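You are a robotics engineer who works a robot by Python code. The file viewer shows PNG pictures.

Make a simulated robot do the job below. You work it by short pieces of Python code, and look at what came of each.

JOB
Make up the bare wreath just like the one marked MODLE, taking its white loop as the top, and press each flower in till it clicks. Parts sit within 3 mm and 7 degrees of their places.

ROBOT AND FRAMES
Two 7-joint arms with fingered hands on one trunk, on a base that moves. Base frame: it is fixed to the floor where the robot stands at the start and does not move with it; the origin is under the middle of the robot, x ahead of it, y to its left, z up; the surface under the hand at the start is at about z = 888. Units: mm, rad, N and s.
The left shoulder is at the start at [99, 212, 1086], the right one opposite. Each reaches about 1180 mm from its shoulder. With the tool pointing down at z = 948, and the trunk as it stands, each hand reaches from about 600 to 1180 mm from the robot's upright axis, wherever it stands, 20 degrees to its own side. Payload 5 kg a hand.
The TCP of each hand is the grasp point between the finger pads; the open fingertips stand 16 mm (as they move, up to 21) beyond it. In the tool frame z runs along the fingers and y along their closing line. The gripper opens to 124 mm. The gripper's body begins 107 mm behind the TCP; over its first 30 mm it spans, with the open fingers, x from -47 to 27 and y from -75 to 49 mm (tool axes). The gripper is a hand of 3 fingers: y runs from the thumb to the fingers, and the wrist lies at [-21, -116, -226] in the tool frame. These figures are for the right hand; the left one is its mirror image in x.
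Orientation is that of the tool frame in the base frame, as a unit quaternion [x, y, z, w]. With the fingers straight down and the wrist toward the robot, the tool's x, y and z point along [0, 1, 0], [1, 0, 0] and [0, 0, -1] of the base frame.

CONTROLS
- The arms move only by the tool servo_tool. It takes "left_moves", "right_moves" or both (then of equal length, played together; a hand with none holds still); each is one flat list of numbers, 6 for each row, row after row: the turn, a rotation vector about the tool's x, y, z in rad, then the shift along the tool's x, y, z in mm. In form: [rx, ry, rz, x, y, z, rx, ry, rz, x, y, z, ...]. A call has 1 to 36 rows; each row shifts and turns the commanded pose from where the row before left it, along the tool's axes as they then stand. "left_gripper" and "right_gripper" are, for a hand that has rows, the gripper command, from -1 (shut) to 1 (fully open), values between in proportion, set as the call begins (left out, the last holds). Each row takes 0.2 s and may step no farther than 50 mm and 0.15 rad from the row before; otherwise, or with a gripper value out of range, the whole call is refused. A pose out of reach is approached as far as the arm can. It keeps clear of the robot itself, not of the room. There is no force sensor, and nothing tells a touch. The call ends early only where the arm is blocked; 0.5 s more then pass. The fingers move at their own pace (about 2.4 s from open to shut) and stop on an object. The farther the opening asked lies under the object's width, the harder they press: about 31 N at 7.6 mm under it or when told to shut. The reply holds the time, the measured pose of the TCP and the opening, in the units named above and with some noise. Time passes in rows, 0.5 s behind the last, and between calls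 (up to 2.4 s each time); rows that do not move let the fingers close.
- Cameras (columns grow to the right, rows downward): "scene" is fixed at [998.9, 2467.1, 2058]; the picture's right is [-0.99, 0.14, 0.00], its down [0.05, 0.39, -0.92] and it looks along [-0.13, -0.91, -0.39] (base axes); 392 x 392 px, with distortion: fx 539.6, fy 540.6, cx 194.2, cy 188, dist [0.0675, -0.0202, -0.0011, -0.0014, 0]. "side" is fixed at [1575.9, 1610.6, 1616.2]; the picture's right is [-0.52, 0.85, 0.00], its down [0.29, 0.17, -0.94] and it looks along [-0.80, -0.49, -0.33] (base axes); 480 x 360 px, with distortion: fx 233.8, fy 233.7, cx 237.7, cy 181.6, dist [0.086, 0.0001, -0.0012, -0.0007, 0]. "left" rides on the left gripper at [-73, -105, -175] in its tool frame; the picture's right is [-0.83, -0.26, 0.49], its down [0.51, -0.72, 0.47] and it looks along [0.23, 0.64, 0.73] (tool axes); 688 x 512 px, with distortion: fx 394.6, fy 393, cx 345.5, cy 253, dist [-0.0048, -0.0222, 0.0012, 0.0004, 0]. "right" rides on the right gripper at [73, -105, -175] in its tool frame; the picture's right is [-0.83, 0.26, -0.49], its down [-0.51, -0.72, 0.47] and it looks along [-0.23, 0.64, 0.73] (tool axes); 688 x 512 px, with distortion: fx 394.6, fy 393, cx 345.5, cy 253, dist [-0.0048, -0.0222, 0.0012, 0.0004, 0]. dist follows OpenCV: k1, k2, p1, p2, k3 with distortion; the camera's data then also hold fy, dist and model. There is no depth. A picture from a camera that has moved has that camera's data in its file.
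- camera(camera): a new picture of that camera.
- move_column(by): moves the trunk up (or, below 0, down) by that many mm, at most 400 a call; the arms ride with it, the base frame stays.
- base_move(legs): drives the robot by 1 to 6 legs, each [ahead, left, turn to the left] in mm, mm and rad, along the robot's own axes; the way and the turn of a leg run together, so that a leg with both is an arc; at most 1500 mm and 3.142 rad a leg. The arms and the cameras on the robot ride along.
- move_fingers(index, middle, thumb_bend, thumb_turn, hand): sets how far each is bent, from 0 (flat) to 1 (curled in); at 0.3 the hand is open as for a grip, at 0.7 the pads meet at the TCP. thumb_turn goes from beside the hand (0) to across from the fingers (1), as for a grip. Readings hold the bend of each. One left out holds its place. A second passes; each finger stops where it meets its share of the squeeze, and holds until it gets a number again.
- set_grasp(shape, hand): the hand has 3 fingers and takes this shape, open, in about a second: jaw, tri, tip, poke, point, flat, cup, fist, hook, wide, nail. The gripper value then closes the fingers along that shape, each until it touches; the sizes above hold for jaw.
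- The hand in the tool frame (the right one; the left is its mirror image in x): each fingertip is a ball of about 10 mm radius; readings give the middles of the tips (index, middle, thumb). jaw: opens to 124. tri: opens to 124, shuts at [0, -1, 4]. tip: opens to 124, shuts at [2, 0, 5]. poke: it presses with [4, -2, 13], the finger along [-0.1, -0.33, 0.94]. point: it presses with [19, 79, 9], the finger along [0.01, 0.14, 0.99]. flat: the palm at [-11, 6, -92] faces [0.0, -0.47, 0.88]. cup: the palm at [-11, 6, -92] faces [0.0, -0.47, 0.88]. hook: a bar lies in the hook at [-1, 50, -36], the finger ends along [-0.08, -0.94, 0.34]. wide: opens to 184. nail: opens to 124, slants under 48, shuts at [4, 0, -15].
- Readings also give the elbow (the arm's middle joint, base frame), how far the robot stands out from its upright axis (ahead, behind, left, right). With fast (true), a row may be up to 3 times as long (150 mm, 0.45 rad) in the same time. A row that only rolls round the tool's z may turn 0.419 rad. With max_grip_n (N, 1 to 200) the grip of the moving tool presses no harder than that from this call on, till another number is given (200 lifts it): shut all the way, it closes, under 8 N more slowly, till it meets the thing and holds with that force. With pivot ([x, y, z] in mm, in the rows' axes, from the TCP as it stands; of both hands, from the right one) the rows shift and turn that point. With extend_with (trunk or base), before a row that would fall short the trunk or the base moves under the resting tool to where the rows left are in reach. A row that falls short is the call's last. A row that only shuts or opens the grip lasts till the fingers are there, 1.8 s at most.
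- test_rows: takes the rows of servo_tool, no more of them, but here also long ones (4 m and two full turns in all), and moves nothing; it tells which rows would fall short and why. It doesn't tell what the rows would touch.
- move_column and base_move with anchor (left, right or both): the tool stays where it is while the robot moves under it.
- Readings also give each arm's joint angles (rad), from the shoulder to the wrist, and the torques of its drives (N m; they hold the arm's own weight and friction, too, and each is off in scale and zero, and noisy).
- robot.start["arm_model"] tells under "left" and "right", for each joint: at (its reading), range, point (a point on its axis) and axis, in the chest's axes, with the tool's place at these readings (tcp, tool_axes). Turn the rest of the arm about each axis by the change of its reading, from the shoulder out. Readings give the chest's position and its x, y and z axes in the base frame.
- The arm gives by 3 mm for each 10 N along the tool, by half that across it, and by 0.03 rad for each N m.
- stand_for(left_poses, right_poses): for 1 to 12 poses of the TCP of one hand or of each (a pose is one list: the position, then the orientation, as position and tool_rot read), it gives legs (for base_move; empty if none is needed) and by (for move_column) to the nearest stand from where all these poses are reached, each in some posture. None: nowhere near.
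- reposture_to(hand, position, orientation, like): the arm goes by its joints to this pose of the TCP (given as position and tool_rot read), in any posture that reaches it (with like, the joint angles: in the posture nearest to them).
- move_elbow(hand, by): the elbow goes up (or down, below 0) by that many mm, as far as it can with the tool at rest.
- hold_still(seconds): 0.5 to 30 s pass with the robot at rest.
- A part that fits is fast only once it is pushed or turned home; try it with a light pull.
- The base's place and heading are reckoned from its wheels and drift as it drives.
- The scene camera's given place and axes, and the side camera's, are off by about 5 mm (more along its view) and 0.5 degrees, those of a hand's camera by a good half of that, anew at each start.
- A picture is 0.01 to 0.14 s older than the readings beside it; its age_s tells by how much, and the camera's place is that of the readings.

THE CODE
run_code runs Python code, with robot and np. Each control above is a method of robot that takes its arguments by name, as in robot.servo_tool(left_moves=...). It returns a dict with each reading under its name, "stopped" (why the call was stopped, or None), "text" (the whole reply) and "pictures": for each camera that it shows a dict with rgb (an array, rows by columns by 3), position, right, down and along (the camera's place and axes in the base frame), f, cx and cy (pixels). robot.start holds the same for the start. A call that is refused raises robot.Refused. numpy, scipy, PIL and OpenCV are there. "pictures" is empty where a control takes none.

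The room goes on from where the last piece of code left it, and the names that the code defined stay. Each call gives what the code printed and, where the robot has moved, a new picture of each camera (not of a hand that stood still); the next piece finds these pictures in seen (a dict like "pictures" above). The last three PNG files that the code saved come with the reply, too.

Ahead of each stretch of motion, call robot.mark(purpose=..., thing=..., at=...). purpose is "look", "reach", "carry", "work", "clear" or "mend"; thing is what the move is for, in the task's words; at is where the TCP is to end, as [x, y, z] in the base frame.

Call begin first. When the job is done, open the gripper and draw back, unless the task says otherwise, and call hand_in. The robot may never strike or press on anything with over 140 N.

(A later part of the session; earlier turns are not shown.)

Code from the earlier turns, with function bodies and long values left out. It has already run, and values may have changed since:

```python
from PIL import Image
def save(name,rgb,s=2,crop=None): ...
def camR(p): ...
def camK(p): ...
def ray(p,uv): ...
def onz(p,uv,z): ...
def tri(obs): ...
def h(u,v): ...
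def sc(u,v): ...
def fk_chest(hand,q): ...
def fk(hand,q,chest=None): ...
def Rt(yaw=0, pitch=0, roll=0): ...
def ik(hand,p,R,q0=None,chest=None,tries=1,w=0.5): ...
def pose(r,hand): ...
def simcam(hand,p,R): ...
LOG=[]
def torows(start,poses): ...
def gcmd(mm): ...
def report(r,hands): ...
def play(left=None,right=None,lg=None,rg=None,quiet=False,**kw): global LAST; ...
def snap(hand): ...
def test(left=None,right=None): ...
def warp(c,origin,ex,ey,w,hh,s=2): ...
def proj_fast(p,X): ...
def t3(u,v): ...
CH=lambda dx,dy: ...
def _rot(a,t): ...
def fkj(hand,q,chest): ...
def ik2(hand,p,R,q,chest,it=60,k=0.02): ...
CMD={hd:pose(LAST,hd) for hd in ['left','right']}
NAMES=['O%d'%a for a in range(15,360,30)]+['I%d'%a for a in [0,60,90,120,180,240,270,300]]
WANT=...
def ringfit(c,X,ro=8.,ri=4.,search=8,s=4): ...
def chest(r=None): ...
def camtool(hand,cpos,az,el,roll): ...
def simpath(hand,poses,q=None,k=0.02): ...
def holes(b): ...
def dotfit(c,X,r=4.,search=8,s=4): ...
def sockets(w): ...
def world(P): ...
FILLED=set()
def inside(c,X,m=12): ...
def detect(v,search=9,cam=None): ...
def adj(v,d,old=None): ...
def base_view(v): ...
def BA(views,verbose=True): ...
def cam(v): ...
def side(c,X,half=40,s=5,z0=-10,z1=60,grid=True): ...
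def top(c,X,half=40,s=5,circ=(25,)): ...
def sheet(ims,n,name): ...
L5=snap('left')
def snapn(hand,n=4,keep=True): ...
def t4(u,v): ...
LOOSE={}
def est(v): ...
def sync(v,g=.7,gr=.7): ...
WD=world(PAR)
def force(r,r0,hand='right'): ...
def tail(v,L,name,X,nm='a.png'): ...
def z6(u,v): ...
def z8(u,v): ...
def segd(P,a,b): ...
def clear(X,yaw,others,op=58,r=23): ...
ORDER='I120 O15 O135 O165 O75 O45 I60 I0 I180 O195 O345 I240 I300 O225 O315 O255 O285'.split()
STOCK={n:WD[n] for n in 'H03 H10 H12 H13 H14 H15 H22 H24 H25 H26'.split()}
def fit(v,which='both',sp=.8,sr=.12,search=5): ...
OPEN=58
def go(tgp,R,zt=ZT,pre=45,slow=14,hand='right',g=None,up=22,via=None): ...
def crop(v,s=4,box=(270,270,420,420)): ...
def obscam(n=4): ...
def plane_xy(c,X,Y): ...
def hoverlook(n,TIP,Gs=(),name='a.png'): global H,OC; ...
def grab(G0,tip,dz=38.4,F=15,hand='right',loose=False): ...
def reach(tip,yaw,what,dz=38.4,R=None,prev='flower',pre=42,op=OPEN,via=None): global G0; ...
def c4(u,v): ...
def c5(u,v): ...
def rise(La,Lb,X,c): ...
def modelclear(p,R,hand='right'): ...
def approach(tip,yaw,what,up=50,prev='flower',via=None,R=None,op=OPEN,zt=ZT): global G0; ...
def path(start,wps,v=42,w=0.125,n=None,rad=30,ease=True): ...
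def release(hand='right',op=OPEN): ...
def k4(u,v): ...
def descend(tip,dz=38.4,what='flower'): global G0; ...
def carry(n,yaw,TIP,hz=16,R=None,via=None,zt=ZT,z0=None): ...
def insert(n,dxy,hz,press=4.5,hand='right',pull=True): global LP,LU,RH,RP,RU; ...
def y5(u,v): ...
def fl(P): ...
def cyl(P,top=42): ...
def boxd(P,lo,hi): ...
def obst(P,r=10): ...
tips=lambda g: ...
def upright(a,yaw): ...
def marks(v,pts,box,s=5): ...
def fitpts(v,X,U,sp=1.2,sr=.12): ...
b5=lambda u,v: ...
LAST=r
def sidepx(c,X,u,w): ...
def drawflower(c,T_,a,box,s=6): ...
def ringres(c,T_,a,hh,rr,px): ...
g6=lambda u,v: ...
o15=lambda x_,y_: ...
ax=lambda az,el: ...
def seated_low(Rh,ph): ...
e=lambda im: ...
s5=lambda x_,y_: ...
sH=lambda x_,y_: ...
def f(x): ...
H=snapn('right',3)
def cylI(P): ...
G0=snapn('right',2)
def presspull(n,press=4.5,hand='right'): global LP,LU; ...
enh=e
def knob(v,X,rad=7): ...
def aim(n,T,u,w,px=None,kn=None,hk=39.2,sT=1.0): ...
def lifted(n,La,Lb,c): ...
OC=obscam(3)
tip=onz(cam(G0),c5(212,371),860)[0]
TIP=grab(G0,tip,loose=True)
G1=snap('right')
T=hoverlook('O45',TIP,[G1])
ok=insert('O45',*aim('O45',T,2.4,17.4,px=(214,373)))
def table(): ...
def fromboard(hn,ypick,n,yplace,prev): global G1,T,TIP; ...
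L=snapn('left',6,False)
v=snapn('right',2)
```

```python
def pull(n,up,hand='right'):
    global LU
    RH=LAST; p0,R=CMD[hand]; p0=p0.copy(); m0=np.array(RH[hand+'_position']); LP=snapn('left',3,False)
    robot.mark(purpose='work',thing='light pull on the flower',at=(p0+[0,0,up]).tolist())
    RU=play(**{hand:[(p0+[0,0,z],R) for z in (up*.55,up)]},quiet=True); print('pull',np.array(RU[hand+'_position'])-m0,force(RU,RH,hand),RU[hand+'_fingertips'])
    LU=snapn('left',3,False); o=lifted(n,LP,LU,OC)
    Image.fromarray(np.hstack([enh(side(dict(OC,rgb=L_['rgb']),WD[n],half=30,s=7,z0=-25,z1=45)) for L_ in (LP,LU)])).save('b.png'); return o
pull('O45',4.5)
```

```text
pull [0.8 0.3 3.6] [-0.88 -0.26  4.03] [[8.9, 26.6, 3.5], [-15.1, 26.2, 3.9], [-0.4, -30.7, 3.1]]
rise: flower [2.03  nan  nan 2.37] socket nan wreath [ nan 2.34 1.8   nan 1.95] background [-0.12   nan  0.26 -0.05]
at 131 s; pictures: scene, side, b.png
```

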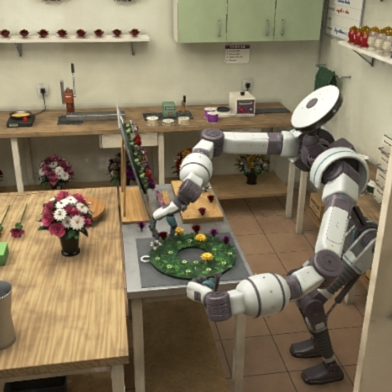

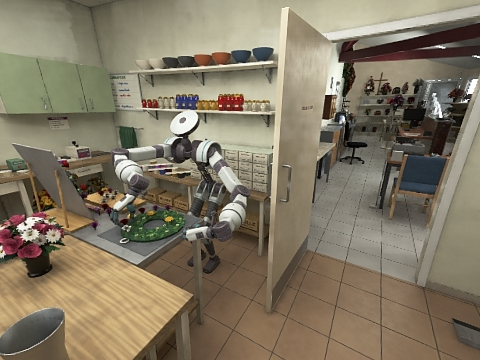

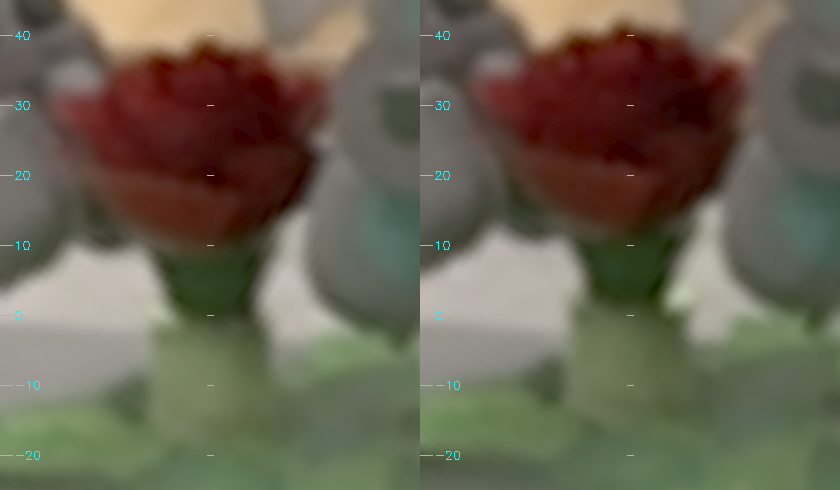

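```python
FILLED.add('O45')
DZ=dict(red=41.5,white=39.0,yellow=38.6,purple=39.3)
def fromboard(hn,ypick,n,yplace,prev,op=OPEN):
    global TIP,G1,T
    tip=WD[hn]-[0,0,15]; print('clear',clear(tip,ypick,[STOCK[m] for m in STOCK if m!=hn]),clear(WD[n],yplace,[WD[m] for m in FILLED],op=56))
    reach(tip,ypick,WANT[n]+' flower on the board',prev=prev,dz=DZ[WANT[n]],op=op)
    TIP=grab(G0,tip,dz=DZ[WANT[n]],F=18); G1=snap('right'); STOCK.pop(hn)
    assert 38<LAST['right_finger_gap']<47
    carry(n,yplace,TIP); T=hoverlook(n,TIP,[G1])
fromboard('H03',-40,'I60',33,'red rose')
```

```text
clear 13.993675707053228 14.257308362069935
right pos [700.5 -74.7 912.8] err [ 0.39 -0.15  0.52] roterr [-0.31 -0.15  0.31] gap 58.4 q [2.22, 1.08, -1.84, 2.1, -2.25, 1.52, -1.36]
t 136.7 stopped None
elbow [339.1, -369.8, 1212.0] [[8.4, 38.0, 4.4], [-14.7, 38.9, 4.1], [0.3, -40.6, 3.6]]
['H01', 'H02'] [-0.31  0.07 -0.5  -0.07 -0.01  0.08] 0.03711830174952766
tip in tool [-2.73 -0.45 39.96]
shift [0.   0.   0.96] closed: gap 42.8 [[9.2, 29.0, 5.4], [-15.8, 31.8, 5.4], [-0.3, -33.9, 3.4]] t 138.2
17 model clearance 59
right pos [768.4 400.2 947.9] err [1.51 0.13 1.2 ] roterr [0.22 0.4  0.03] gap 42.6 q [2.19, 0.36, -1.71, 1.69, -2.0, 1.01, -2.22]
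t 142.0 stopped None
elbow [542.5, -97.4, 1221.6] [[9.2, 29.0, 5.4], [-15.8, 31.8, 5.4], [-0.3, -33.9, 3.4]]
['O285', 'O315', 'O345', 'I0', 'I90', 'I270', 'I300'] [-1.81  0.68 -0.97 -0.08 -0.09 -0.17] 0.06715092507229957
expected tip - socket [-1.8  -0.6  16.37]
observer 12 [ 1.06  1.99  0.51 -0.   -0.07 -0.03]
expected in side view 1.8630468297176226 16.463305776406287
at 142 s; pictures: scene, right, side, a.png
```

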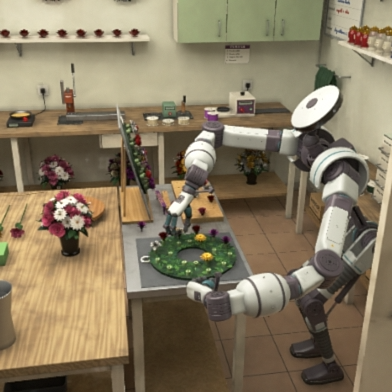

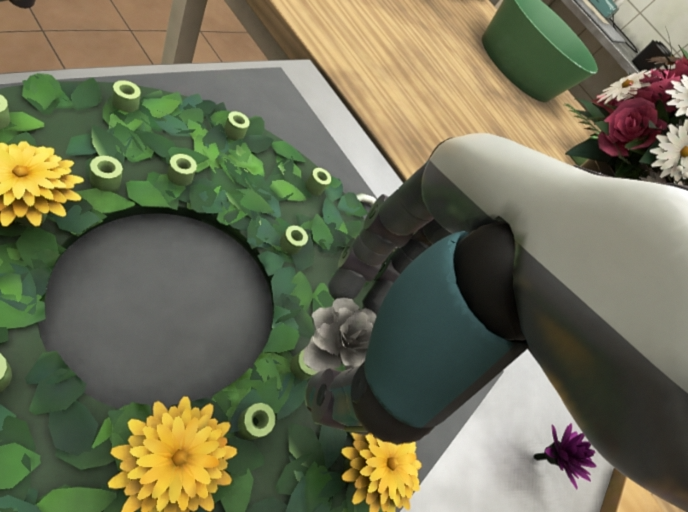

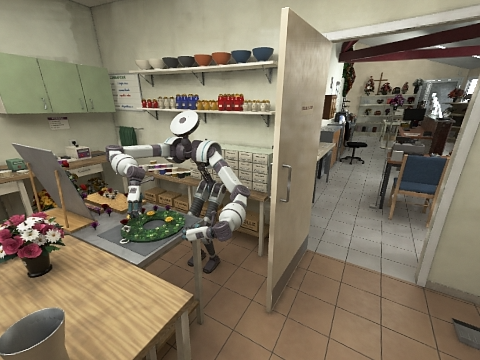

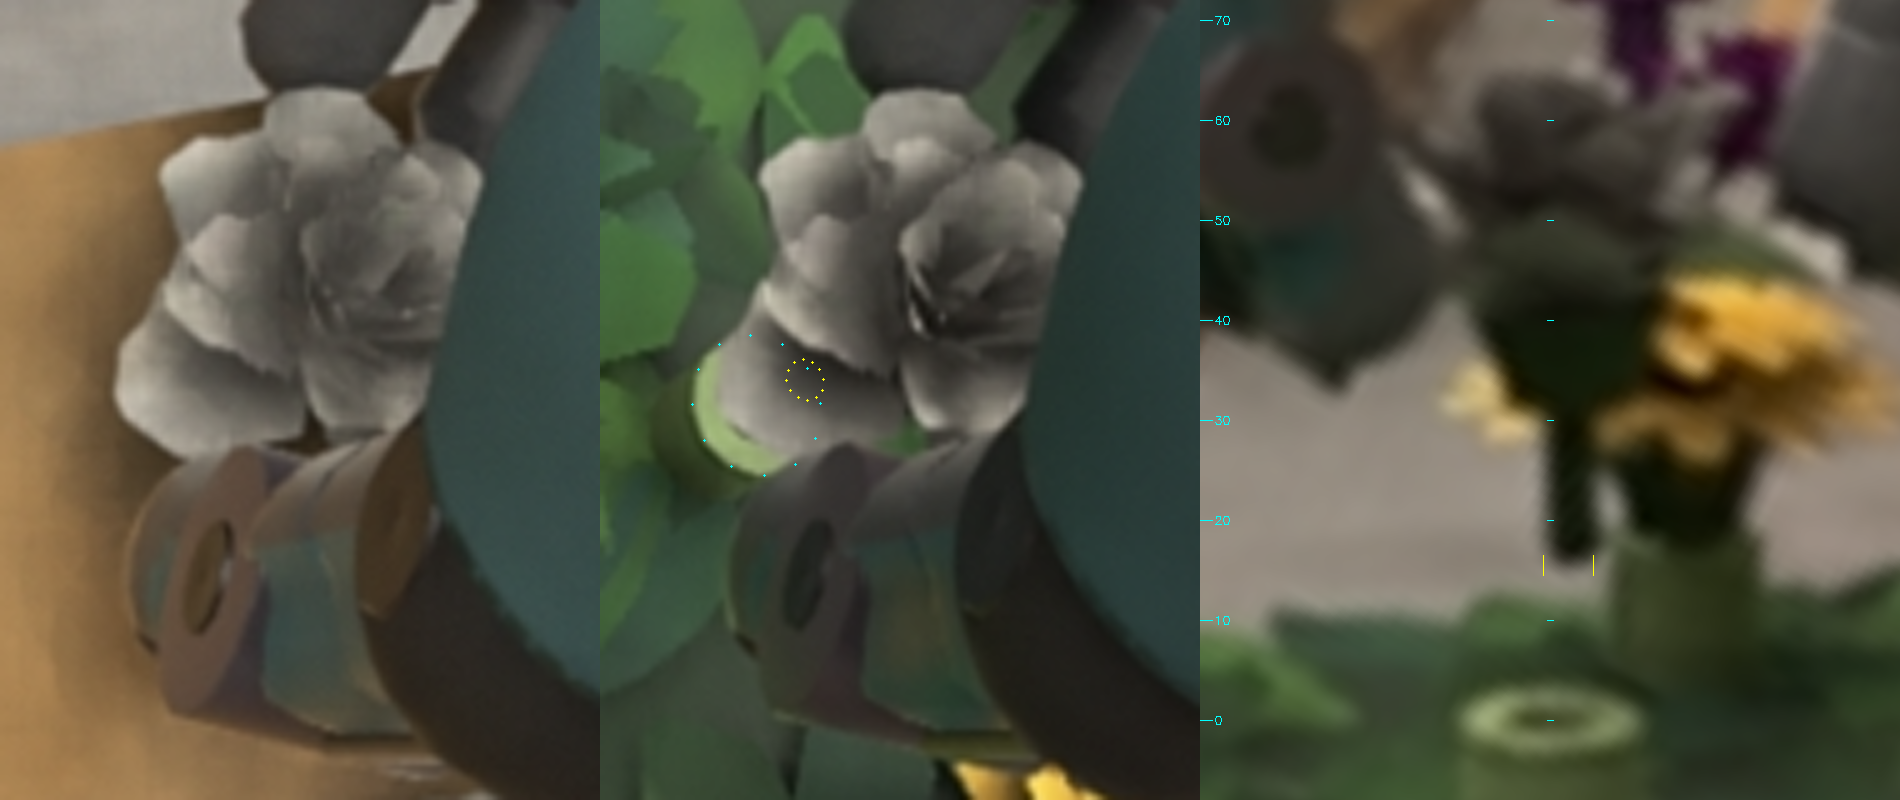

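```python
def recentre(g=.6):
    v=dict(H); v.pop('fit',None); sh=(est(v)[0]-est(H)[0])*[g,g,0]
    for m in NAMES: WD[m]=WD[m]+sh
    L5['fit']=dict({k:OC[k] for k in OC if k!='rgb'},position=OC['position']+sh); print('wreath shifted by',sh,'centre',np.mean([WD[m] for m in NAMES[:12]],0))
ok=insert('I60',*aim('I60',T,1.9,15.9))
if ok:
    recentre(); fromboard('H22',0,'I0',32,'white flower')
```

```text
tip - socket [-1.85 -0.48 15.93]
press: moved [ -1.15  -0.48 -33.  ] seat at -30.92838587961853 give 2.4 F [ 0.41 -1.76 -4.2 ] None
pull: rose 1.7 lag 2.3 F [-1.48 -3.37  6.38]
rise: flower [0.93 0.91 0.83 0.92] socket 0.75 wreath [0.79 0.99 1.5  0.8  0.94] background [0.5   nan 1.13 0.6 ]
ok True
wreath shifted by [ 1.43 -0.1   0.  ] centre [720.65 478.95 891.7 ]
clear 27.13384636604394 19.985430876464008
right pos [559.4  -6.1 915.5] err [2.12 0.1  0.72] roterr [-0.08  0.24  0.08] gap 57.3 q [2.24, 1.31, -1.85, 2.48, -2.3, 1.23, -1.83]
t 150.6 stopped None
elbow [240.0, -413.9, 1198.3] [[8.5, 38.9, 4.7], [-15.8, 39.0, 4.5], [0.3, -39.8, 2.6]]
['H00', 'H01', 'H20', 'H21'] [ 0.06  0.25 -0.89  0.02  0.02  0.01] 0.02654904444923094
tip in tool [-2.42 -1.01 43.21]
shift [ 0.   -0.86  1.71] closed: gap 43.5 [[9.0, 30.7, 5.3], [-15.9, 32.3, 5.3], [-0.6, -31.6, 2.5]] t 151.8
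18 model clearance 148
right pos [814.2 483.6 951.7] err [-0.33  0.94  2.5 ] roterr [ 0.16  0.04 -0.15] gap 41.0 q [2.18, 0.16, -1.7, 1.42, -1.96, 1.0, -2.27]
t 155.9 stopped None
elbow [556.8, -1.2, 1219.0] [[7.8, 30.1, 5.2], [-16.2, 30.7, 5.4], [-0.4, -33.3, 4.1]]
['O285', 'O315', 'I0', 'I270', 'I300'] [-0.61  0.86 -0.44 -0.12 -0.02  0.11] 0.04601634619661941
expected tip - socket [-1.04 -0.74 17.8 ]
observer 11 [ 0.1  -0.59 -0.02 -0.12  0.05  0.11]
expected in side view 1.197453539139992 17.940365950232376
at 156 s; pictures: scene, right, side, b.png, a.png
```

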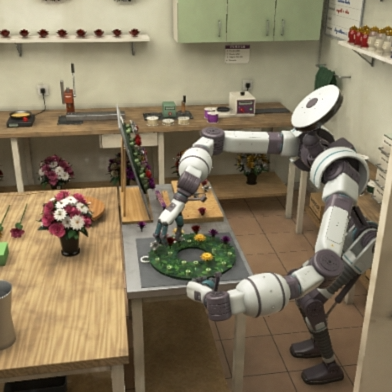

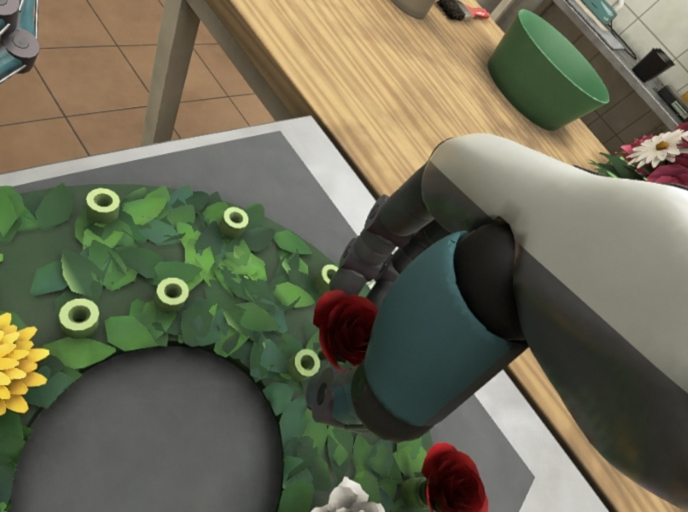

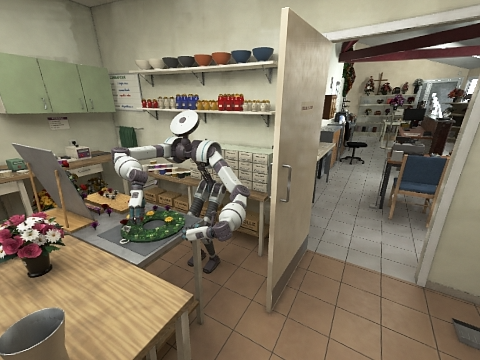

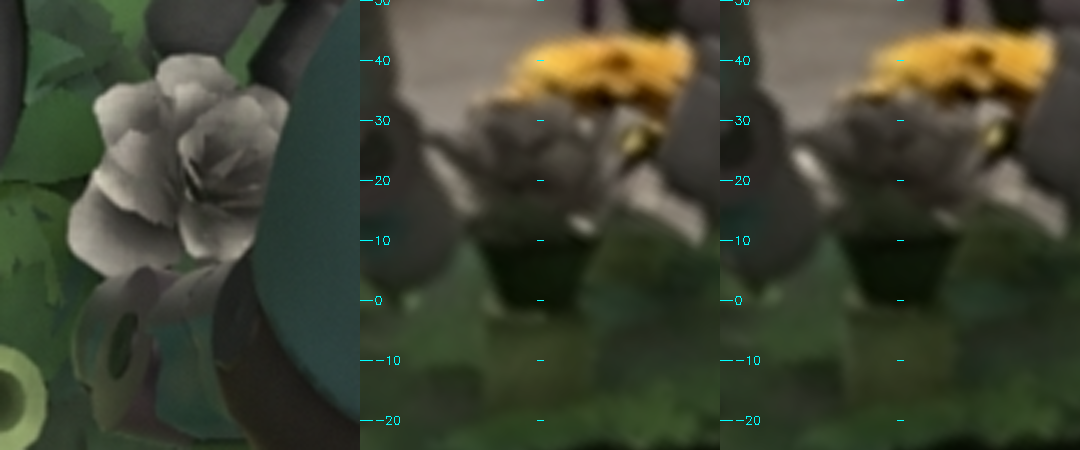

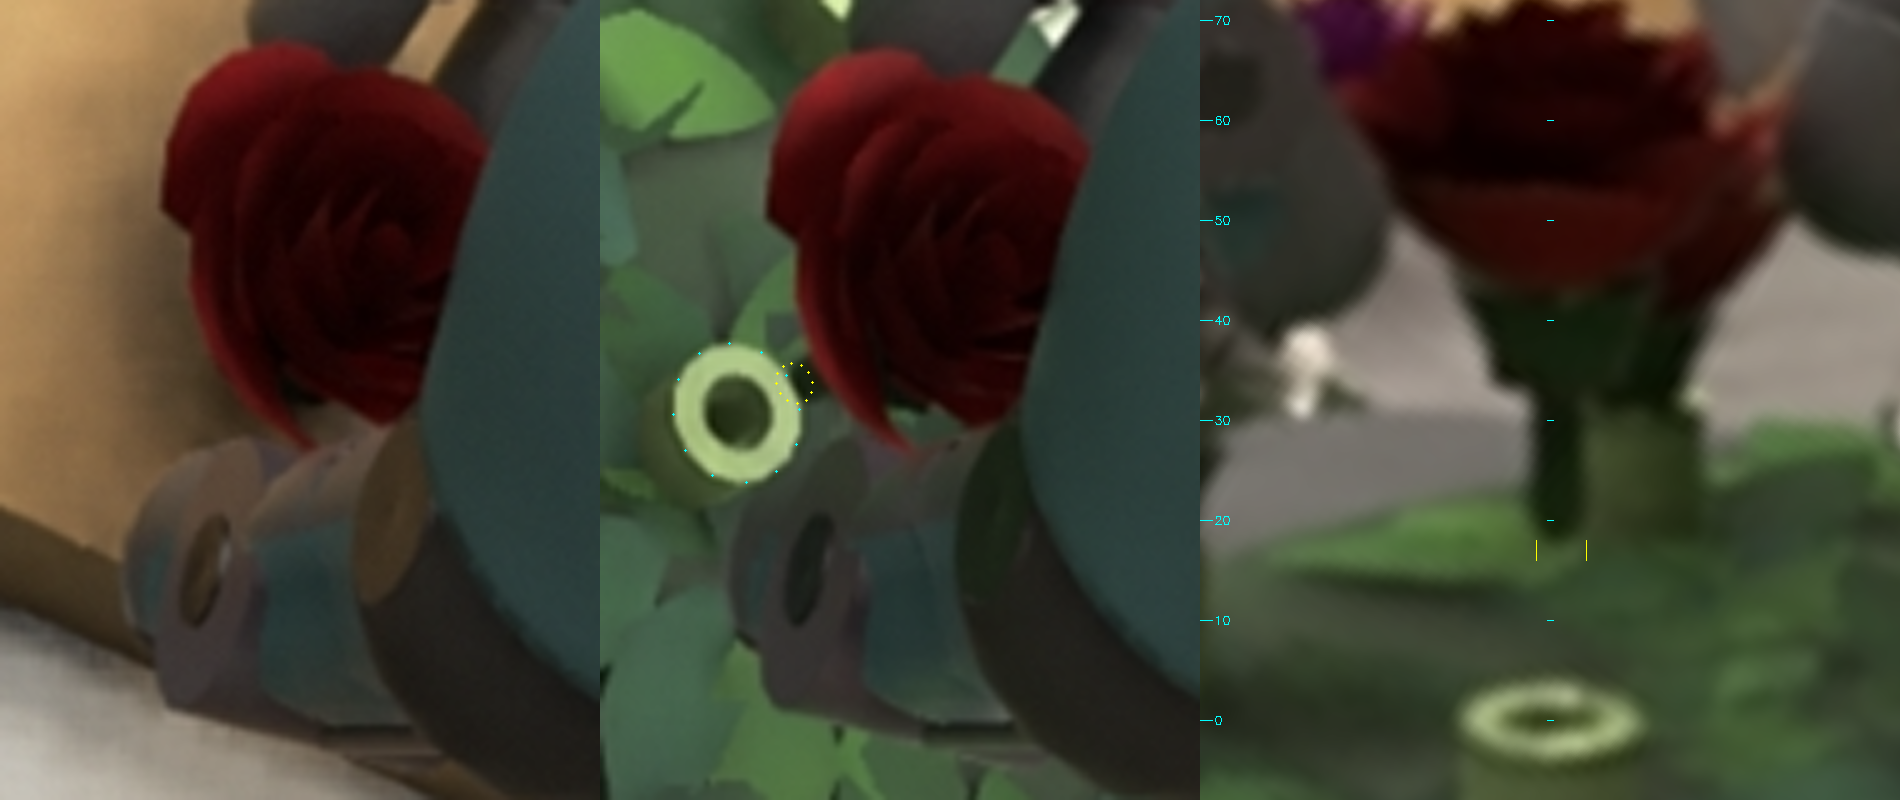

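```python
ok=insert('I0',*aim('I0',T,0.6,18.2,px=(200,380)))
if ok:
    recentre(); fromboard('H13',-15,'I180',-15,'red rose')
```

```text
tip - socket [-0.4  -0.86 18.  ]
press: moved [  0.5   -1.76 -34.5 ] seat at -32.999511924652666 give 3.0 F [-3.5  -2.41 -4.76] None
pull: rose -0.2 lag 4.0 F [-2.64 -3.69  3.98]
rise: flower [1.04 0.72 0.73 0.94] socket nan wreath [0.96 1.7  0.87  nan 1.1 ] background [0.3  1.35 1.16 0.34]
ok True
wreath shifted by [0.79 0.41 0.  ] centre [721.44 479.36 891.7 ]
clear 23.74658833153991 23.884917331652062
right pos [629.5 -75.1 911.4] err [ 0.36  0.03 -0.88] roterr [-0.02 -0.16  0.05] gap 57.3 q [2.22, 1.3, -1.84, 2.29, -2.3, 1.27, -1.74]
t 164.9 stopped None
elbow [245.4, -414.3, 1198.4] [[9.4, 37.8, 4.9], [-16.2, 39.7, 5.2], [0.2, -40.0, 4.6]]
['H01', 'H02', 'H23'] [ 0.56  0.39 -0.04 -0.02  0.01 -0.06] 0.03267621363376398
tip in tool [-1.54 -0.13 39.17]
shift [1.05 0.   0.  ] closed: gap 39.9 [[8.7, 28.9, 5.3], [-16.2, 28.7, 5.1], [-0.2, -34.1, 3.3]] t 166.3
18 model clearance 132
right pos [629.5 480.1 948.7] err [ 2.28 -0.2   1.84] roterr [ 0.16 -0.02  0.05] gap 39.4 q [2.22, 0.04, -1.71, 1.81, -2.07, 1.7, -1.11]
t 170.4 stopped None
elbow [557.2, 53.1, 1243.1] [[8.8, 28.7, 4.6], [-16.2, 28.7, 5.1], [-0.2, -34.1, 3.3]]
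['O195', 'O225', 'O255', 'O285', 'O315', 'O345', 'I270', 'I300'] [-1.1   0.92 -0.53 -0.1  -0.01  0.02] 0.11593904416155686
expected tip - socket [ 0.72  0.25 17.73]
observer 10 [-0.04  0.55 -0.39  0.02 -0.03 -0.03]
expected in side view -0.6676377365959242 17.611285437362426
at 170 s; pictures: scene, right, side, b.png, a.png
```

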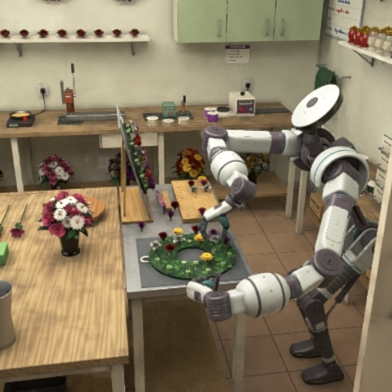

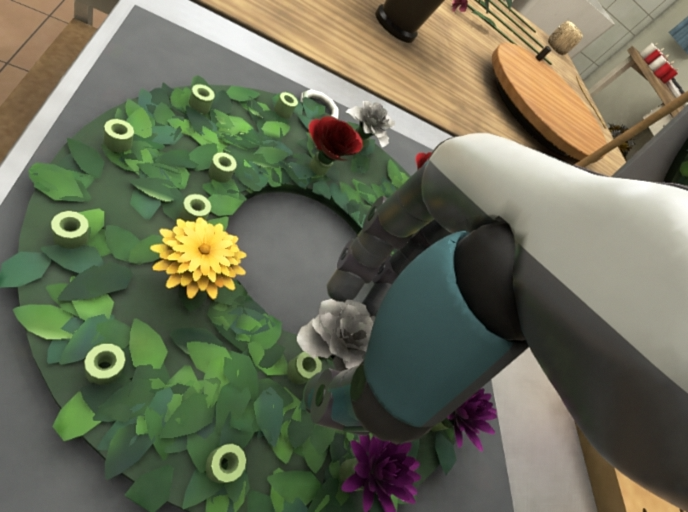

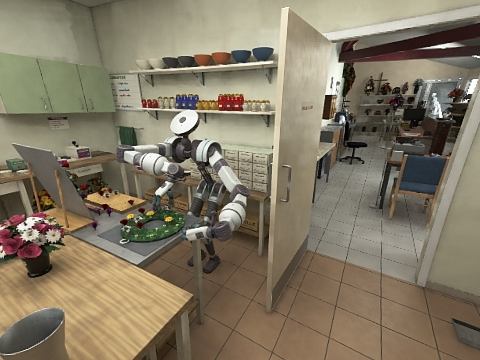

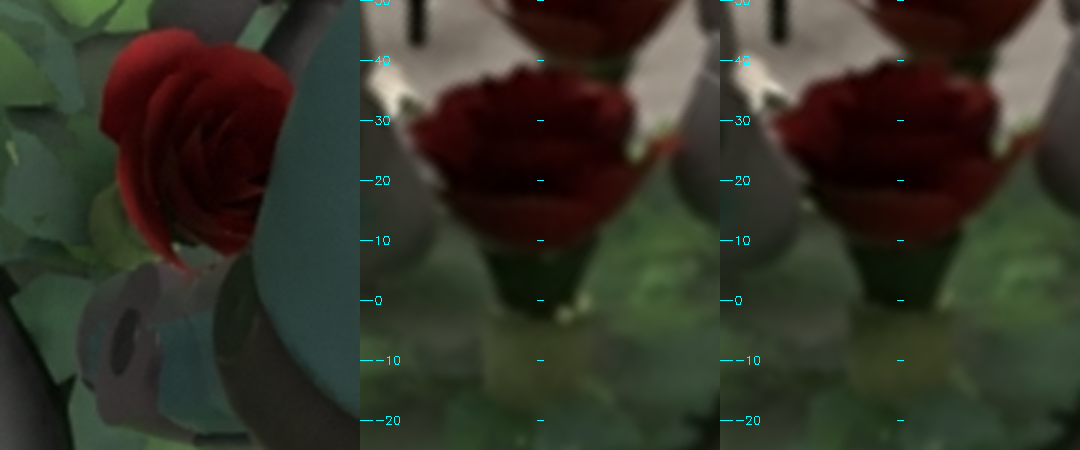

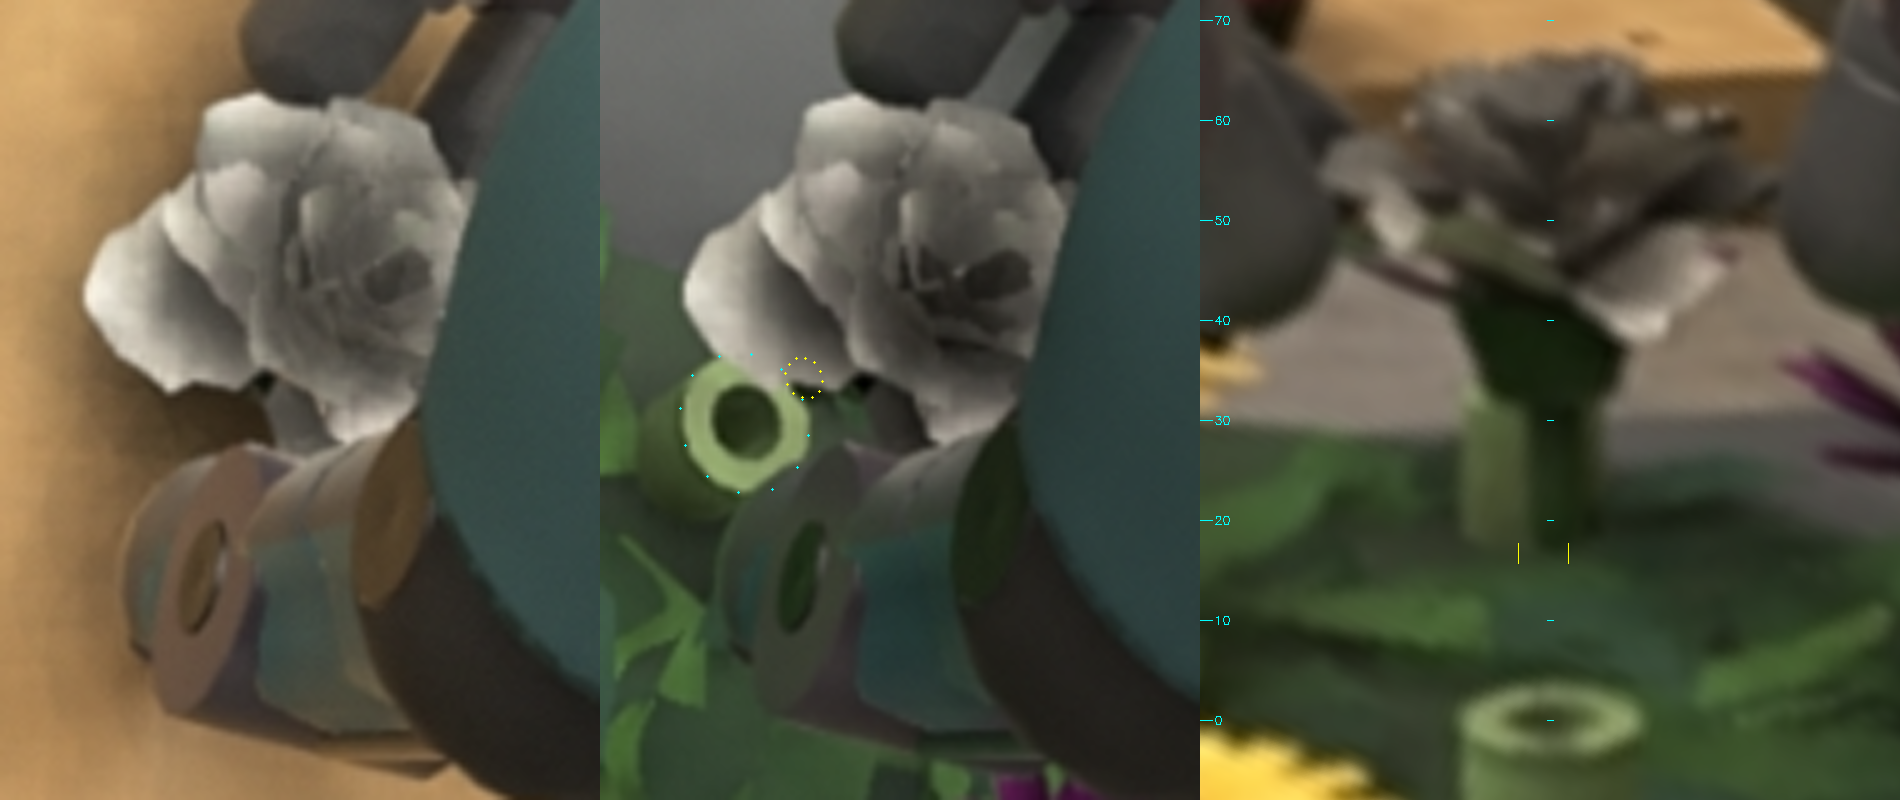

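```python
ok=insert('I180',*aim('I180',T,0.2,17.4,px=(208,380)))
if ok:
    recentre(); tip=LOOSE['purpleB']; print(modelclear(tip+[0,0,90],Rt(25)))
    reach(tip,25,'purple flower beside the ribbon',prev='white flower',dz=39.3)
    Image.fromarray(marks(G0,[tip,tip+[0,0,48.5]],(280,280,400,440))).save('a.png')
```

```text
tip - socket [ 0.06 -0.03 17.68]
press: moved [  0.46   0.47 -33.2 ] seat at -32.680672192151974 give 4.0 F [-2.49  3.21 -9.81] None
pull: rose 0.2 lag 3.1 F [-1.72  2.75  4.65]
rise: flower [0.71 0.7  0.66 0.68] socket 0.92 wreath [0.74 0.66 0.7  0.7  0.76] background [0.47 0.98 1.06 0.29]
ok True
wreath shifted by [ 0.87 -0.52  0.  ] centre [722.31 478.84 891.7 ]
23.804011218784918
right pos [779.  116.9 901.8] err [1.62 0.96 2.  ] roterr [ 0.32  0.07 -0.41] gap 58.8 q [2.16, 0.86, -1.78, 1.87, -2.02, 0.88, -2.37]
t 178.7 stopped None
elbow [420.7, -301.5, 1198.1] [[8.3, 39.6, 4.9], [-15.7, 39.3, 4.9], [-0.7, -39.4, 3.5]]
['H00'] [ 0.44  0.93 -0.19 -0.06  0.02 -0.03] 0.009669715066797896
tip in tool [-2.12 -0.95 41.34]
at 179 s; pictures: scene, right, side, b.png, a.png
```

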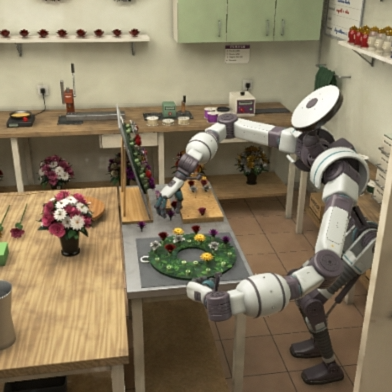

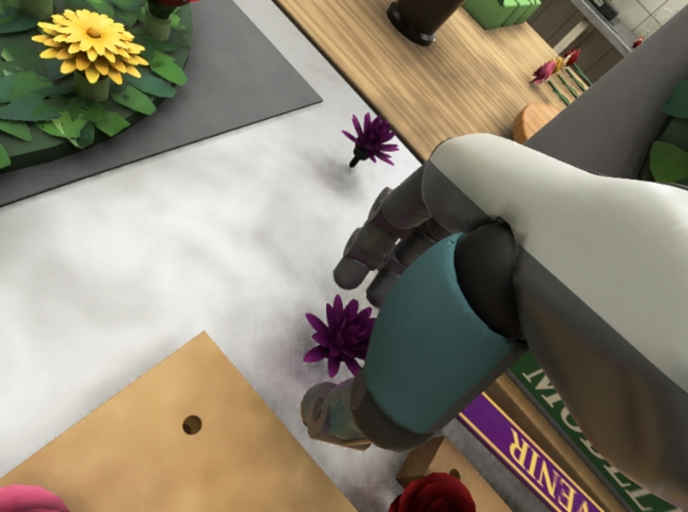

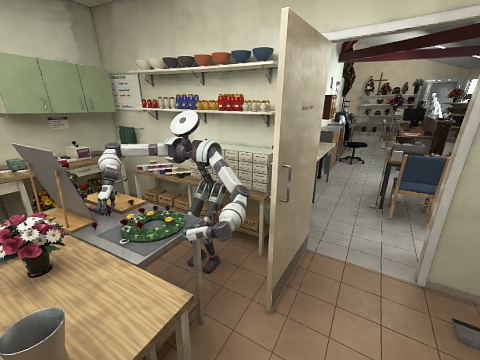

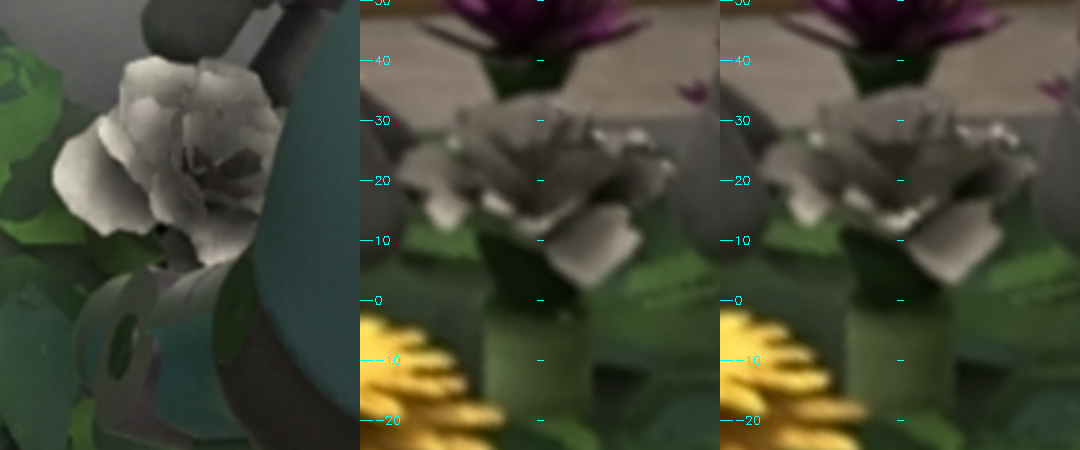

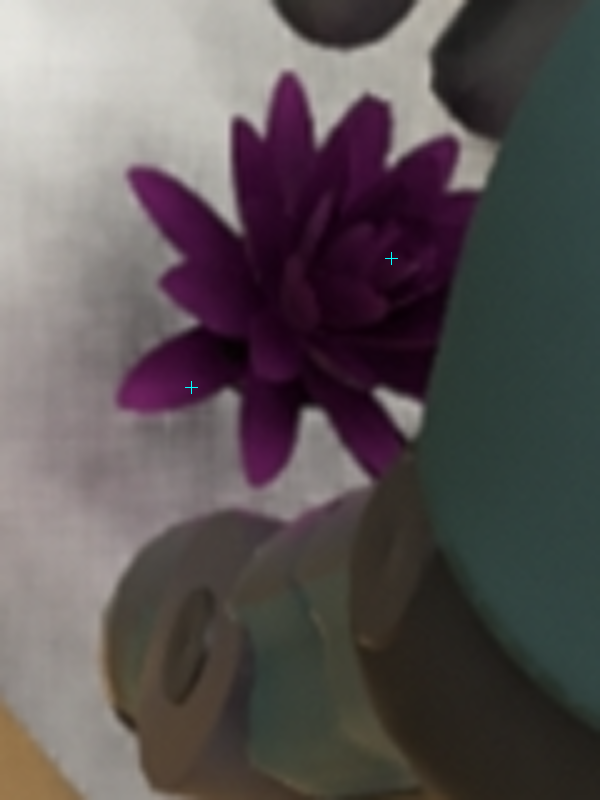

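```python
tip=onz(cam(G0),c5(396,257),908.5)[0]-[0,0,48.5]; print(tip)
TIP=grab(G0,tip,dz=39.3,loose=True,F=18); G1=snap('right'); STOCK.pop('purpleB')
print(clear(WD['O195'],34,[WD[m] for m in FILLED]))
carry('O195',34,TIP)
T=hoverlook('O195',TIP,[G1])
```

```text
[778.89 113.17 860.  ]
shift [ 0.   -0.36  2.04] closed: gap 43.1 [[8.6, 29.4, 5.4], [-15.7, 30.3, 4.1], [-0.5, -33.9, 3.0]] t 180.8
21.519793291771364
16 model clearance 27
right pos [565.1 521.2 946.3] err [-0.75  1.2  -0.7 ] roterr [ 0.05 -0.15 -0.05] gap 42.9 q [2.23, 0.13, -1.72, 1.98, -2.16, 1.24, -1.74]
t 184.7 stopped None
elbow [558.3, 9.7, 1240.6] [[8.6, 29.4, 5.4], [-15.7, 30.3, 4.1], [-0.5, -33.9, 3.0]]
['O225', 'O255', 'O285'] [-0.31  0.61 -1.17  0.1  -0.03 -0.06] 0.05654263643723497
expected tip - socket [-1.86  0.55 14.59]
observer 9 [ 0.33  1.36 -0.52  0.09 -0.01 -0.09]
expected in side view 1.9389694599682514 14.609535121573117
at 185 s; pictures: scene, right, side, a.png
```

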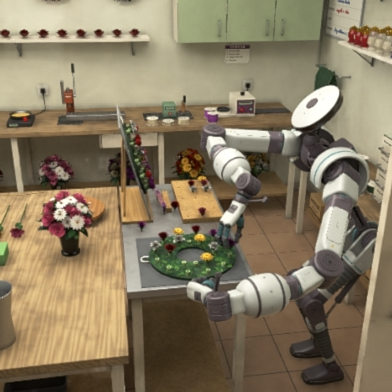

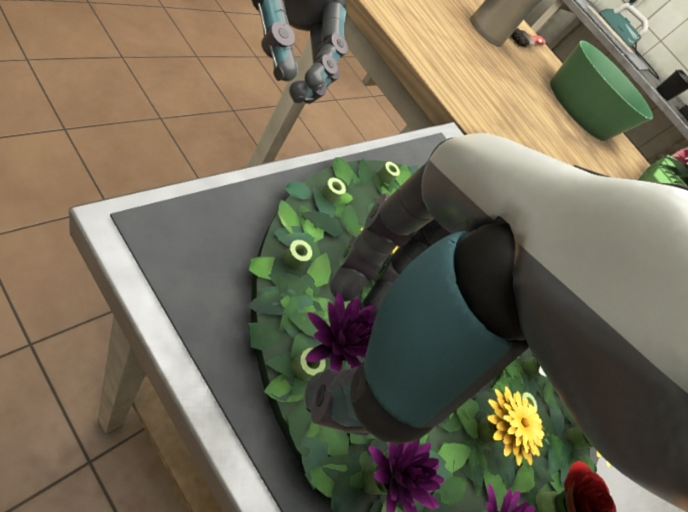

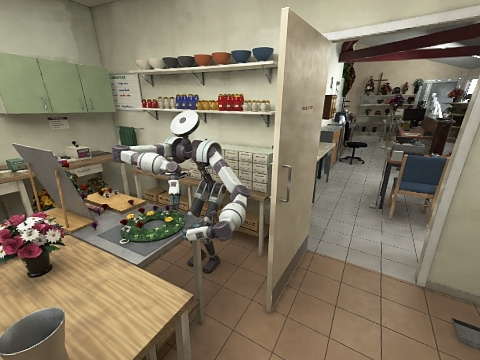

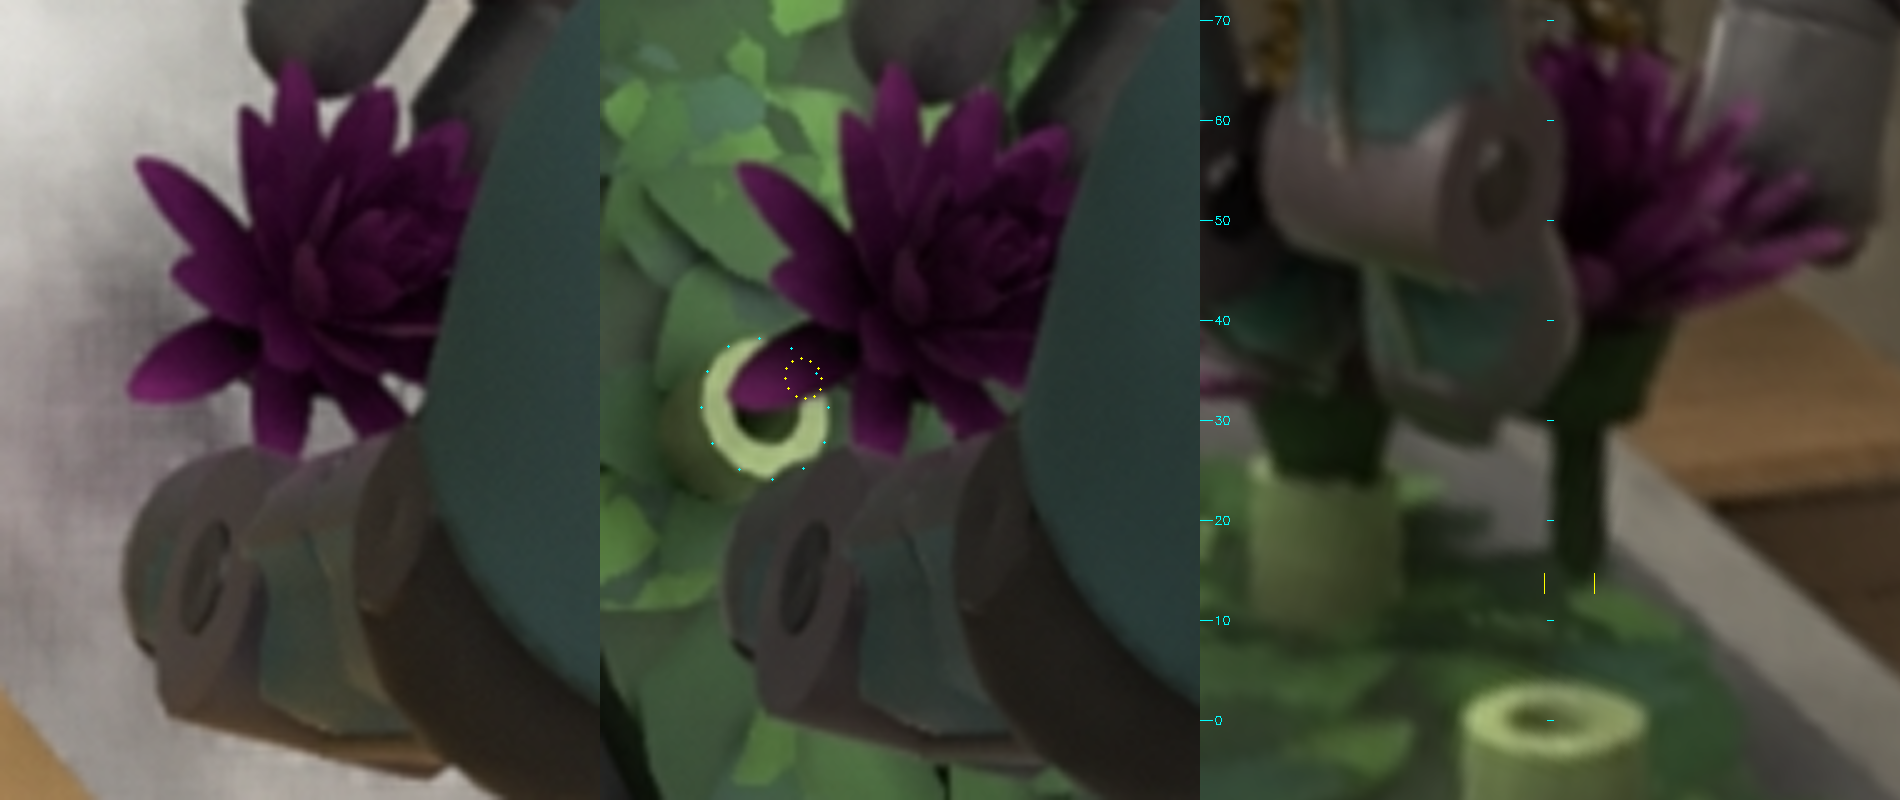

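```python
ok=insert('O195',*aim('O195',T,2.6,14.4,kn=(405,245),hk=48.5))
if ok:
    recentre(.4); tip=LOOSE['purpleA']; print(modelclear(tip+[0,0,130],Rt(15)))
    reach(tip,15,'purple flower at the back of the table',prev='purple flower',dz=39.3)
    Image.fromarray(marks(G0,[tip,tip+[0,0,48.5]],(280,280,400,440))).save('a.png')
```

```text
tip - socket [-2.34  0.95 14.53]
press: moved [ -0.04  -0.15 -31.4 ] seat at -29.529552008714063 give 2.6 F [-1.52 -2.83 -4.66] None
pull: rose 0.5 lag 3.4 F [ 1.3  -2.05  6.29]
rise: flower [1.27 1.12 1.37 1.27] socket 1.36 wreath [1.06 1.39 0.61 1.03 1.31] background [1.54 0.54 0.58 0.29]
ok True
wreath shifted by [ 0.42  0.07 -0.  ] centre [722.73 478.92 891.7 ]
29.70726206192066
right pos [925.1 215.4 898.7] err [ 0.58  0.34 -1.1 ] roterr [-0.12 -0.34  0.11] gap 58.1 q [2.12, 0.49, -1.74, 1.4, -2.0, 0.93, -2.31]
t 193.4 stopped None
elbow [519.5, -155.6, 1191.4] [[8.2, 39.4, 5.0], [-15.8, 38.1, 4.6], [0.4, -39.3, 4.2]]
[] None None
tip in tool [-2.03 -1.27 38.95]
at 193 s; pictures: scene, right, side, b.png, a.png
```

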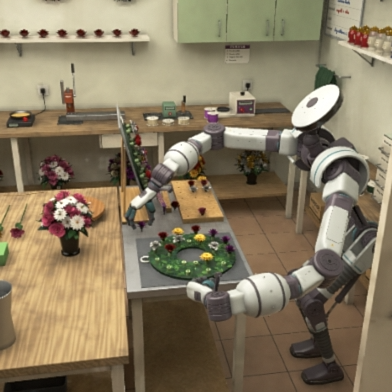

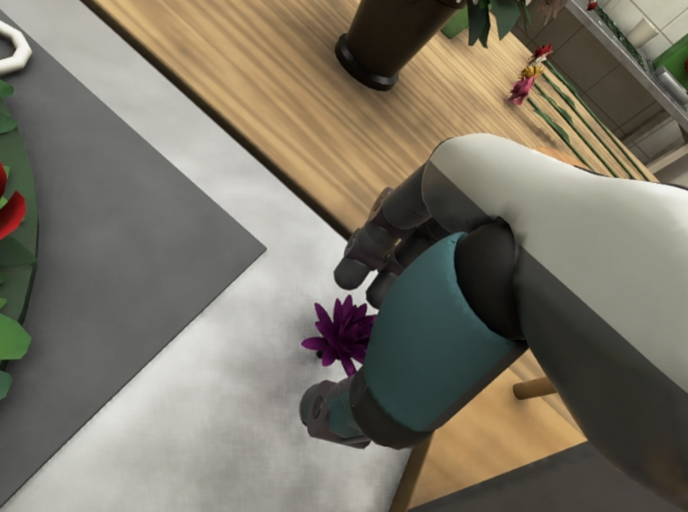

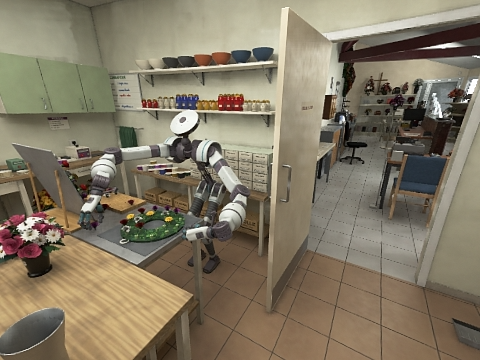

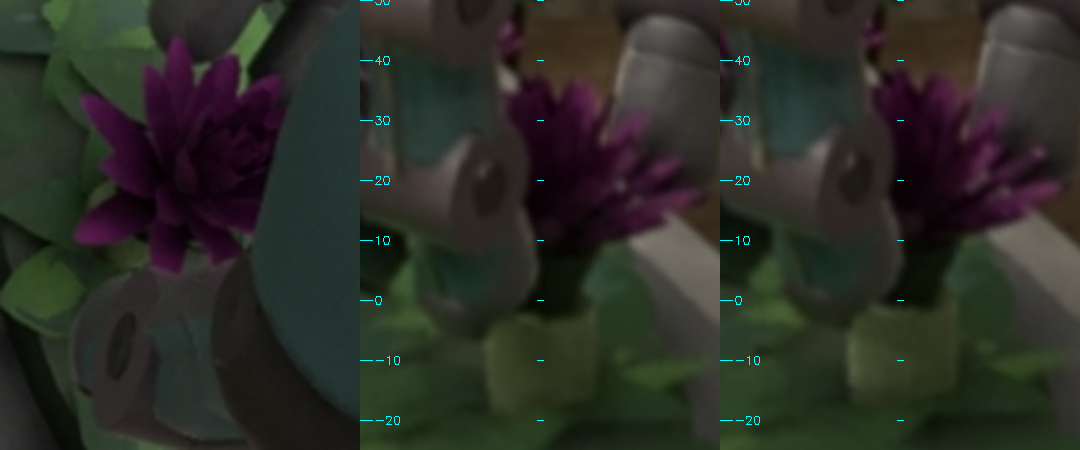

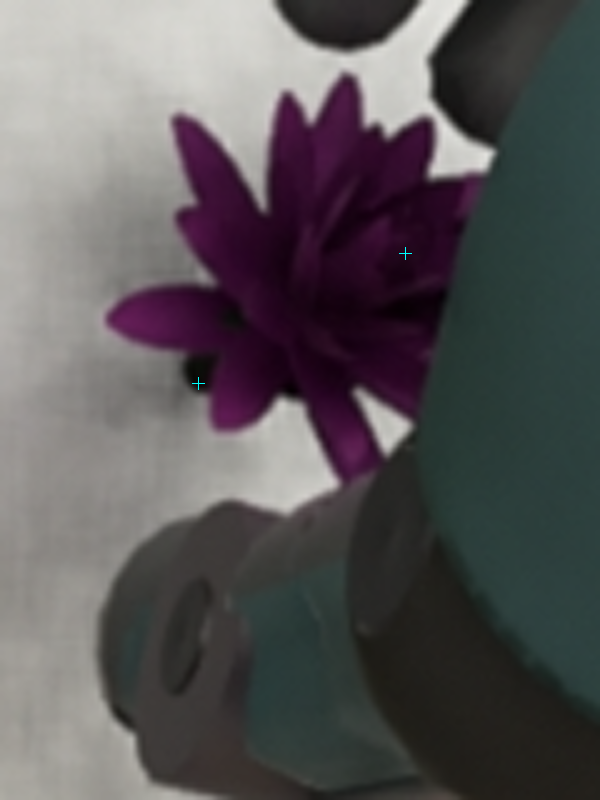

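```python
tip=onz(cam(G0),c5(204,372),860)[0]; print(tip)
TIP=grab(G0,tip,dz=39.1,loose=True,F=18); G1=snap('right'); STOCK.pop('purpleA')
print([(y,round(clear(WD['O225'],y,[WD[m] for m in FILLED]),1)) for y in (24,28,32,36)])
carry('O225',31,TIP,hz=17)
T=hoverlook('O225',TIP,[G1])
```

```text
[926.71 212.66 860.  ]
shift [0.   0.68 0.  ] closed: gap 41.7 [[8.9, 31.7, 5.1], [-16.4, 30.9, 4.8], [-0.3, -33.1, 2.8]] t 194.9
[(24, np.float64(7.4)), (28, np.float64(10.6)), (32, np.float64(13.6)), (36, np.float64(10.6))]
17 model clearance 7
right pos [605.8 592.8 948.9] err [-0.95  0.48  1.25] roterr [ 0.14 -0.21  0.18] gap 41.9 q [2.22, -0.01, -1.71, 1.74, -2.13, 1.22, -1.78]
t 198.8 stopped None
elbow [555.9, 82.1, 1241.8] [[8.9, 31.7, 5.1], [-16.0, 29.9, 4.4], [-0.4, -32.8, 3.8]]
['O225'] [-0.63 -0.73  0.14  0.05 -0.04  0.02] 0.006673929629964886
expected tip - socket [-0.86  1.9  18.7 ]
observer 8 [-1.03 -1.4   0.24 -0.11  0.05  0.14]
expected in side view 1.3482244965497558 18.035753844069518
at 199 s; pictures: scene, right, side, a.png
```

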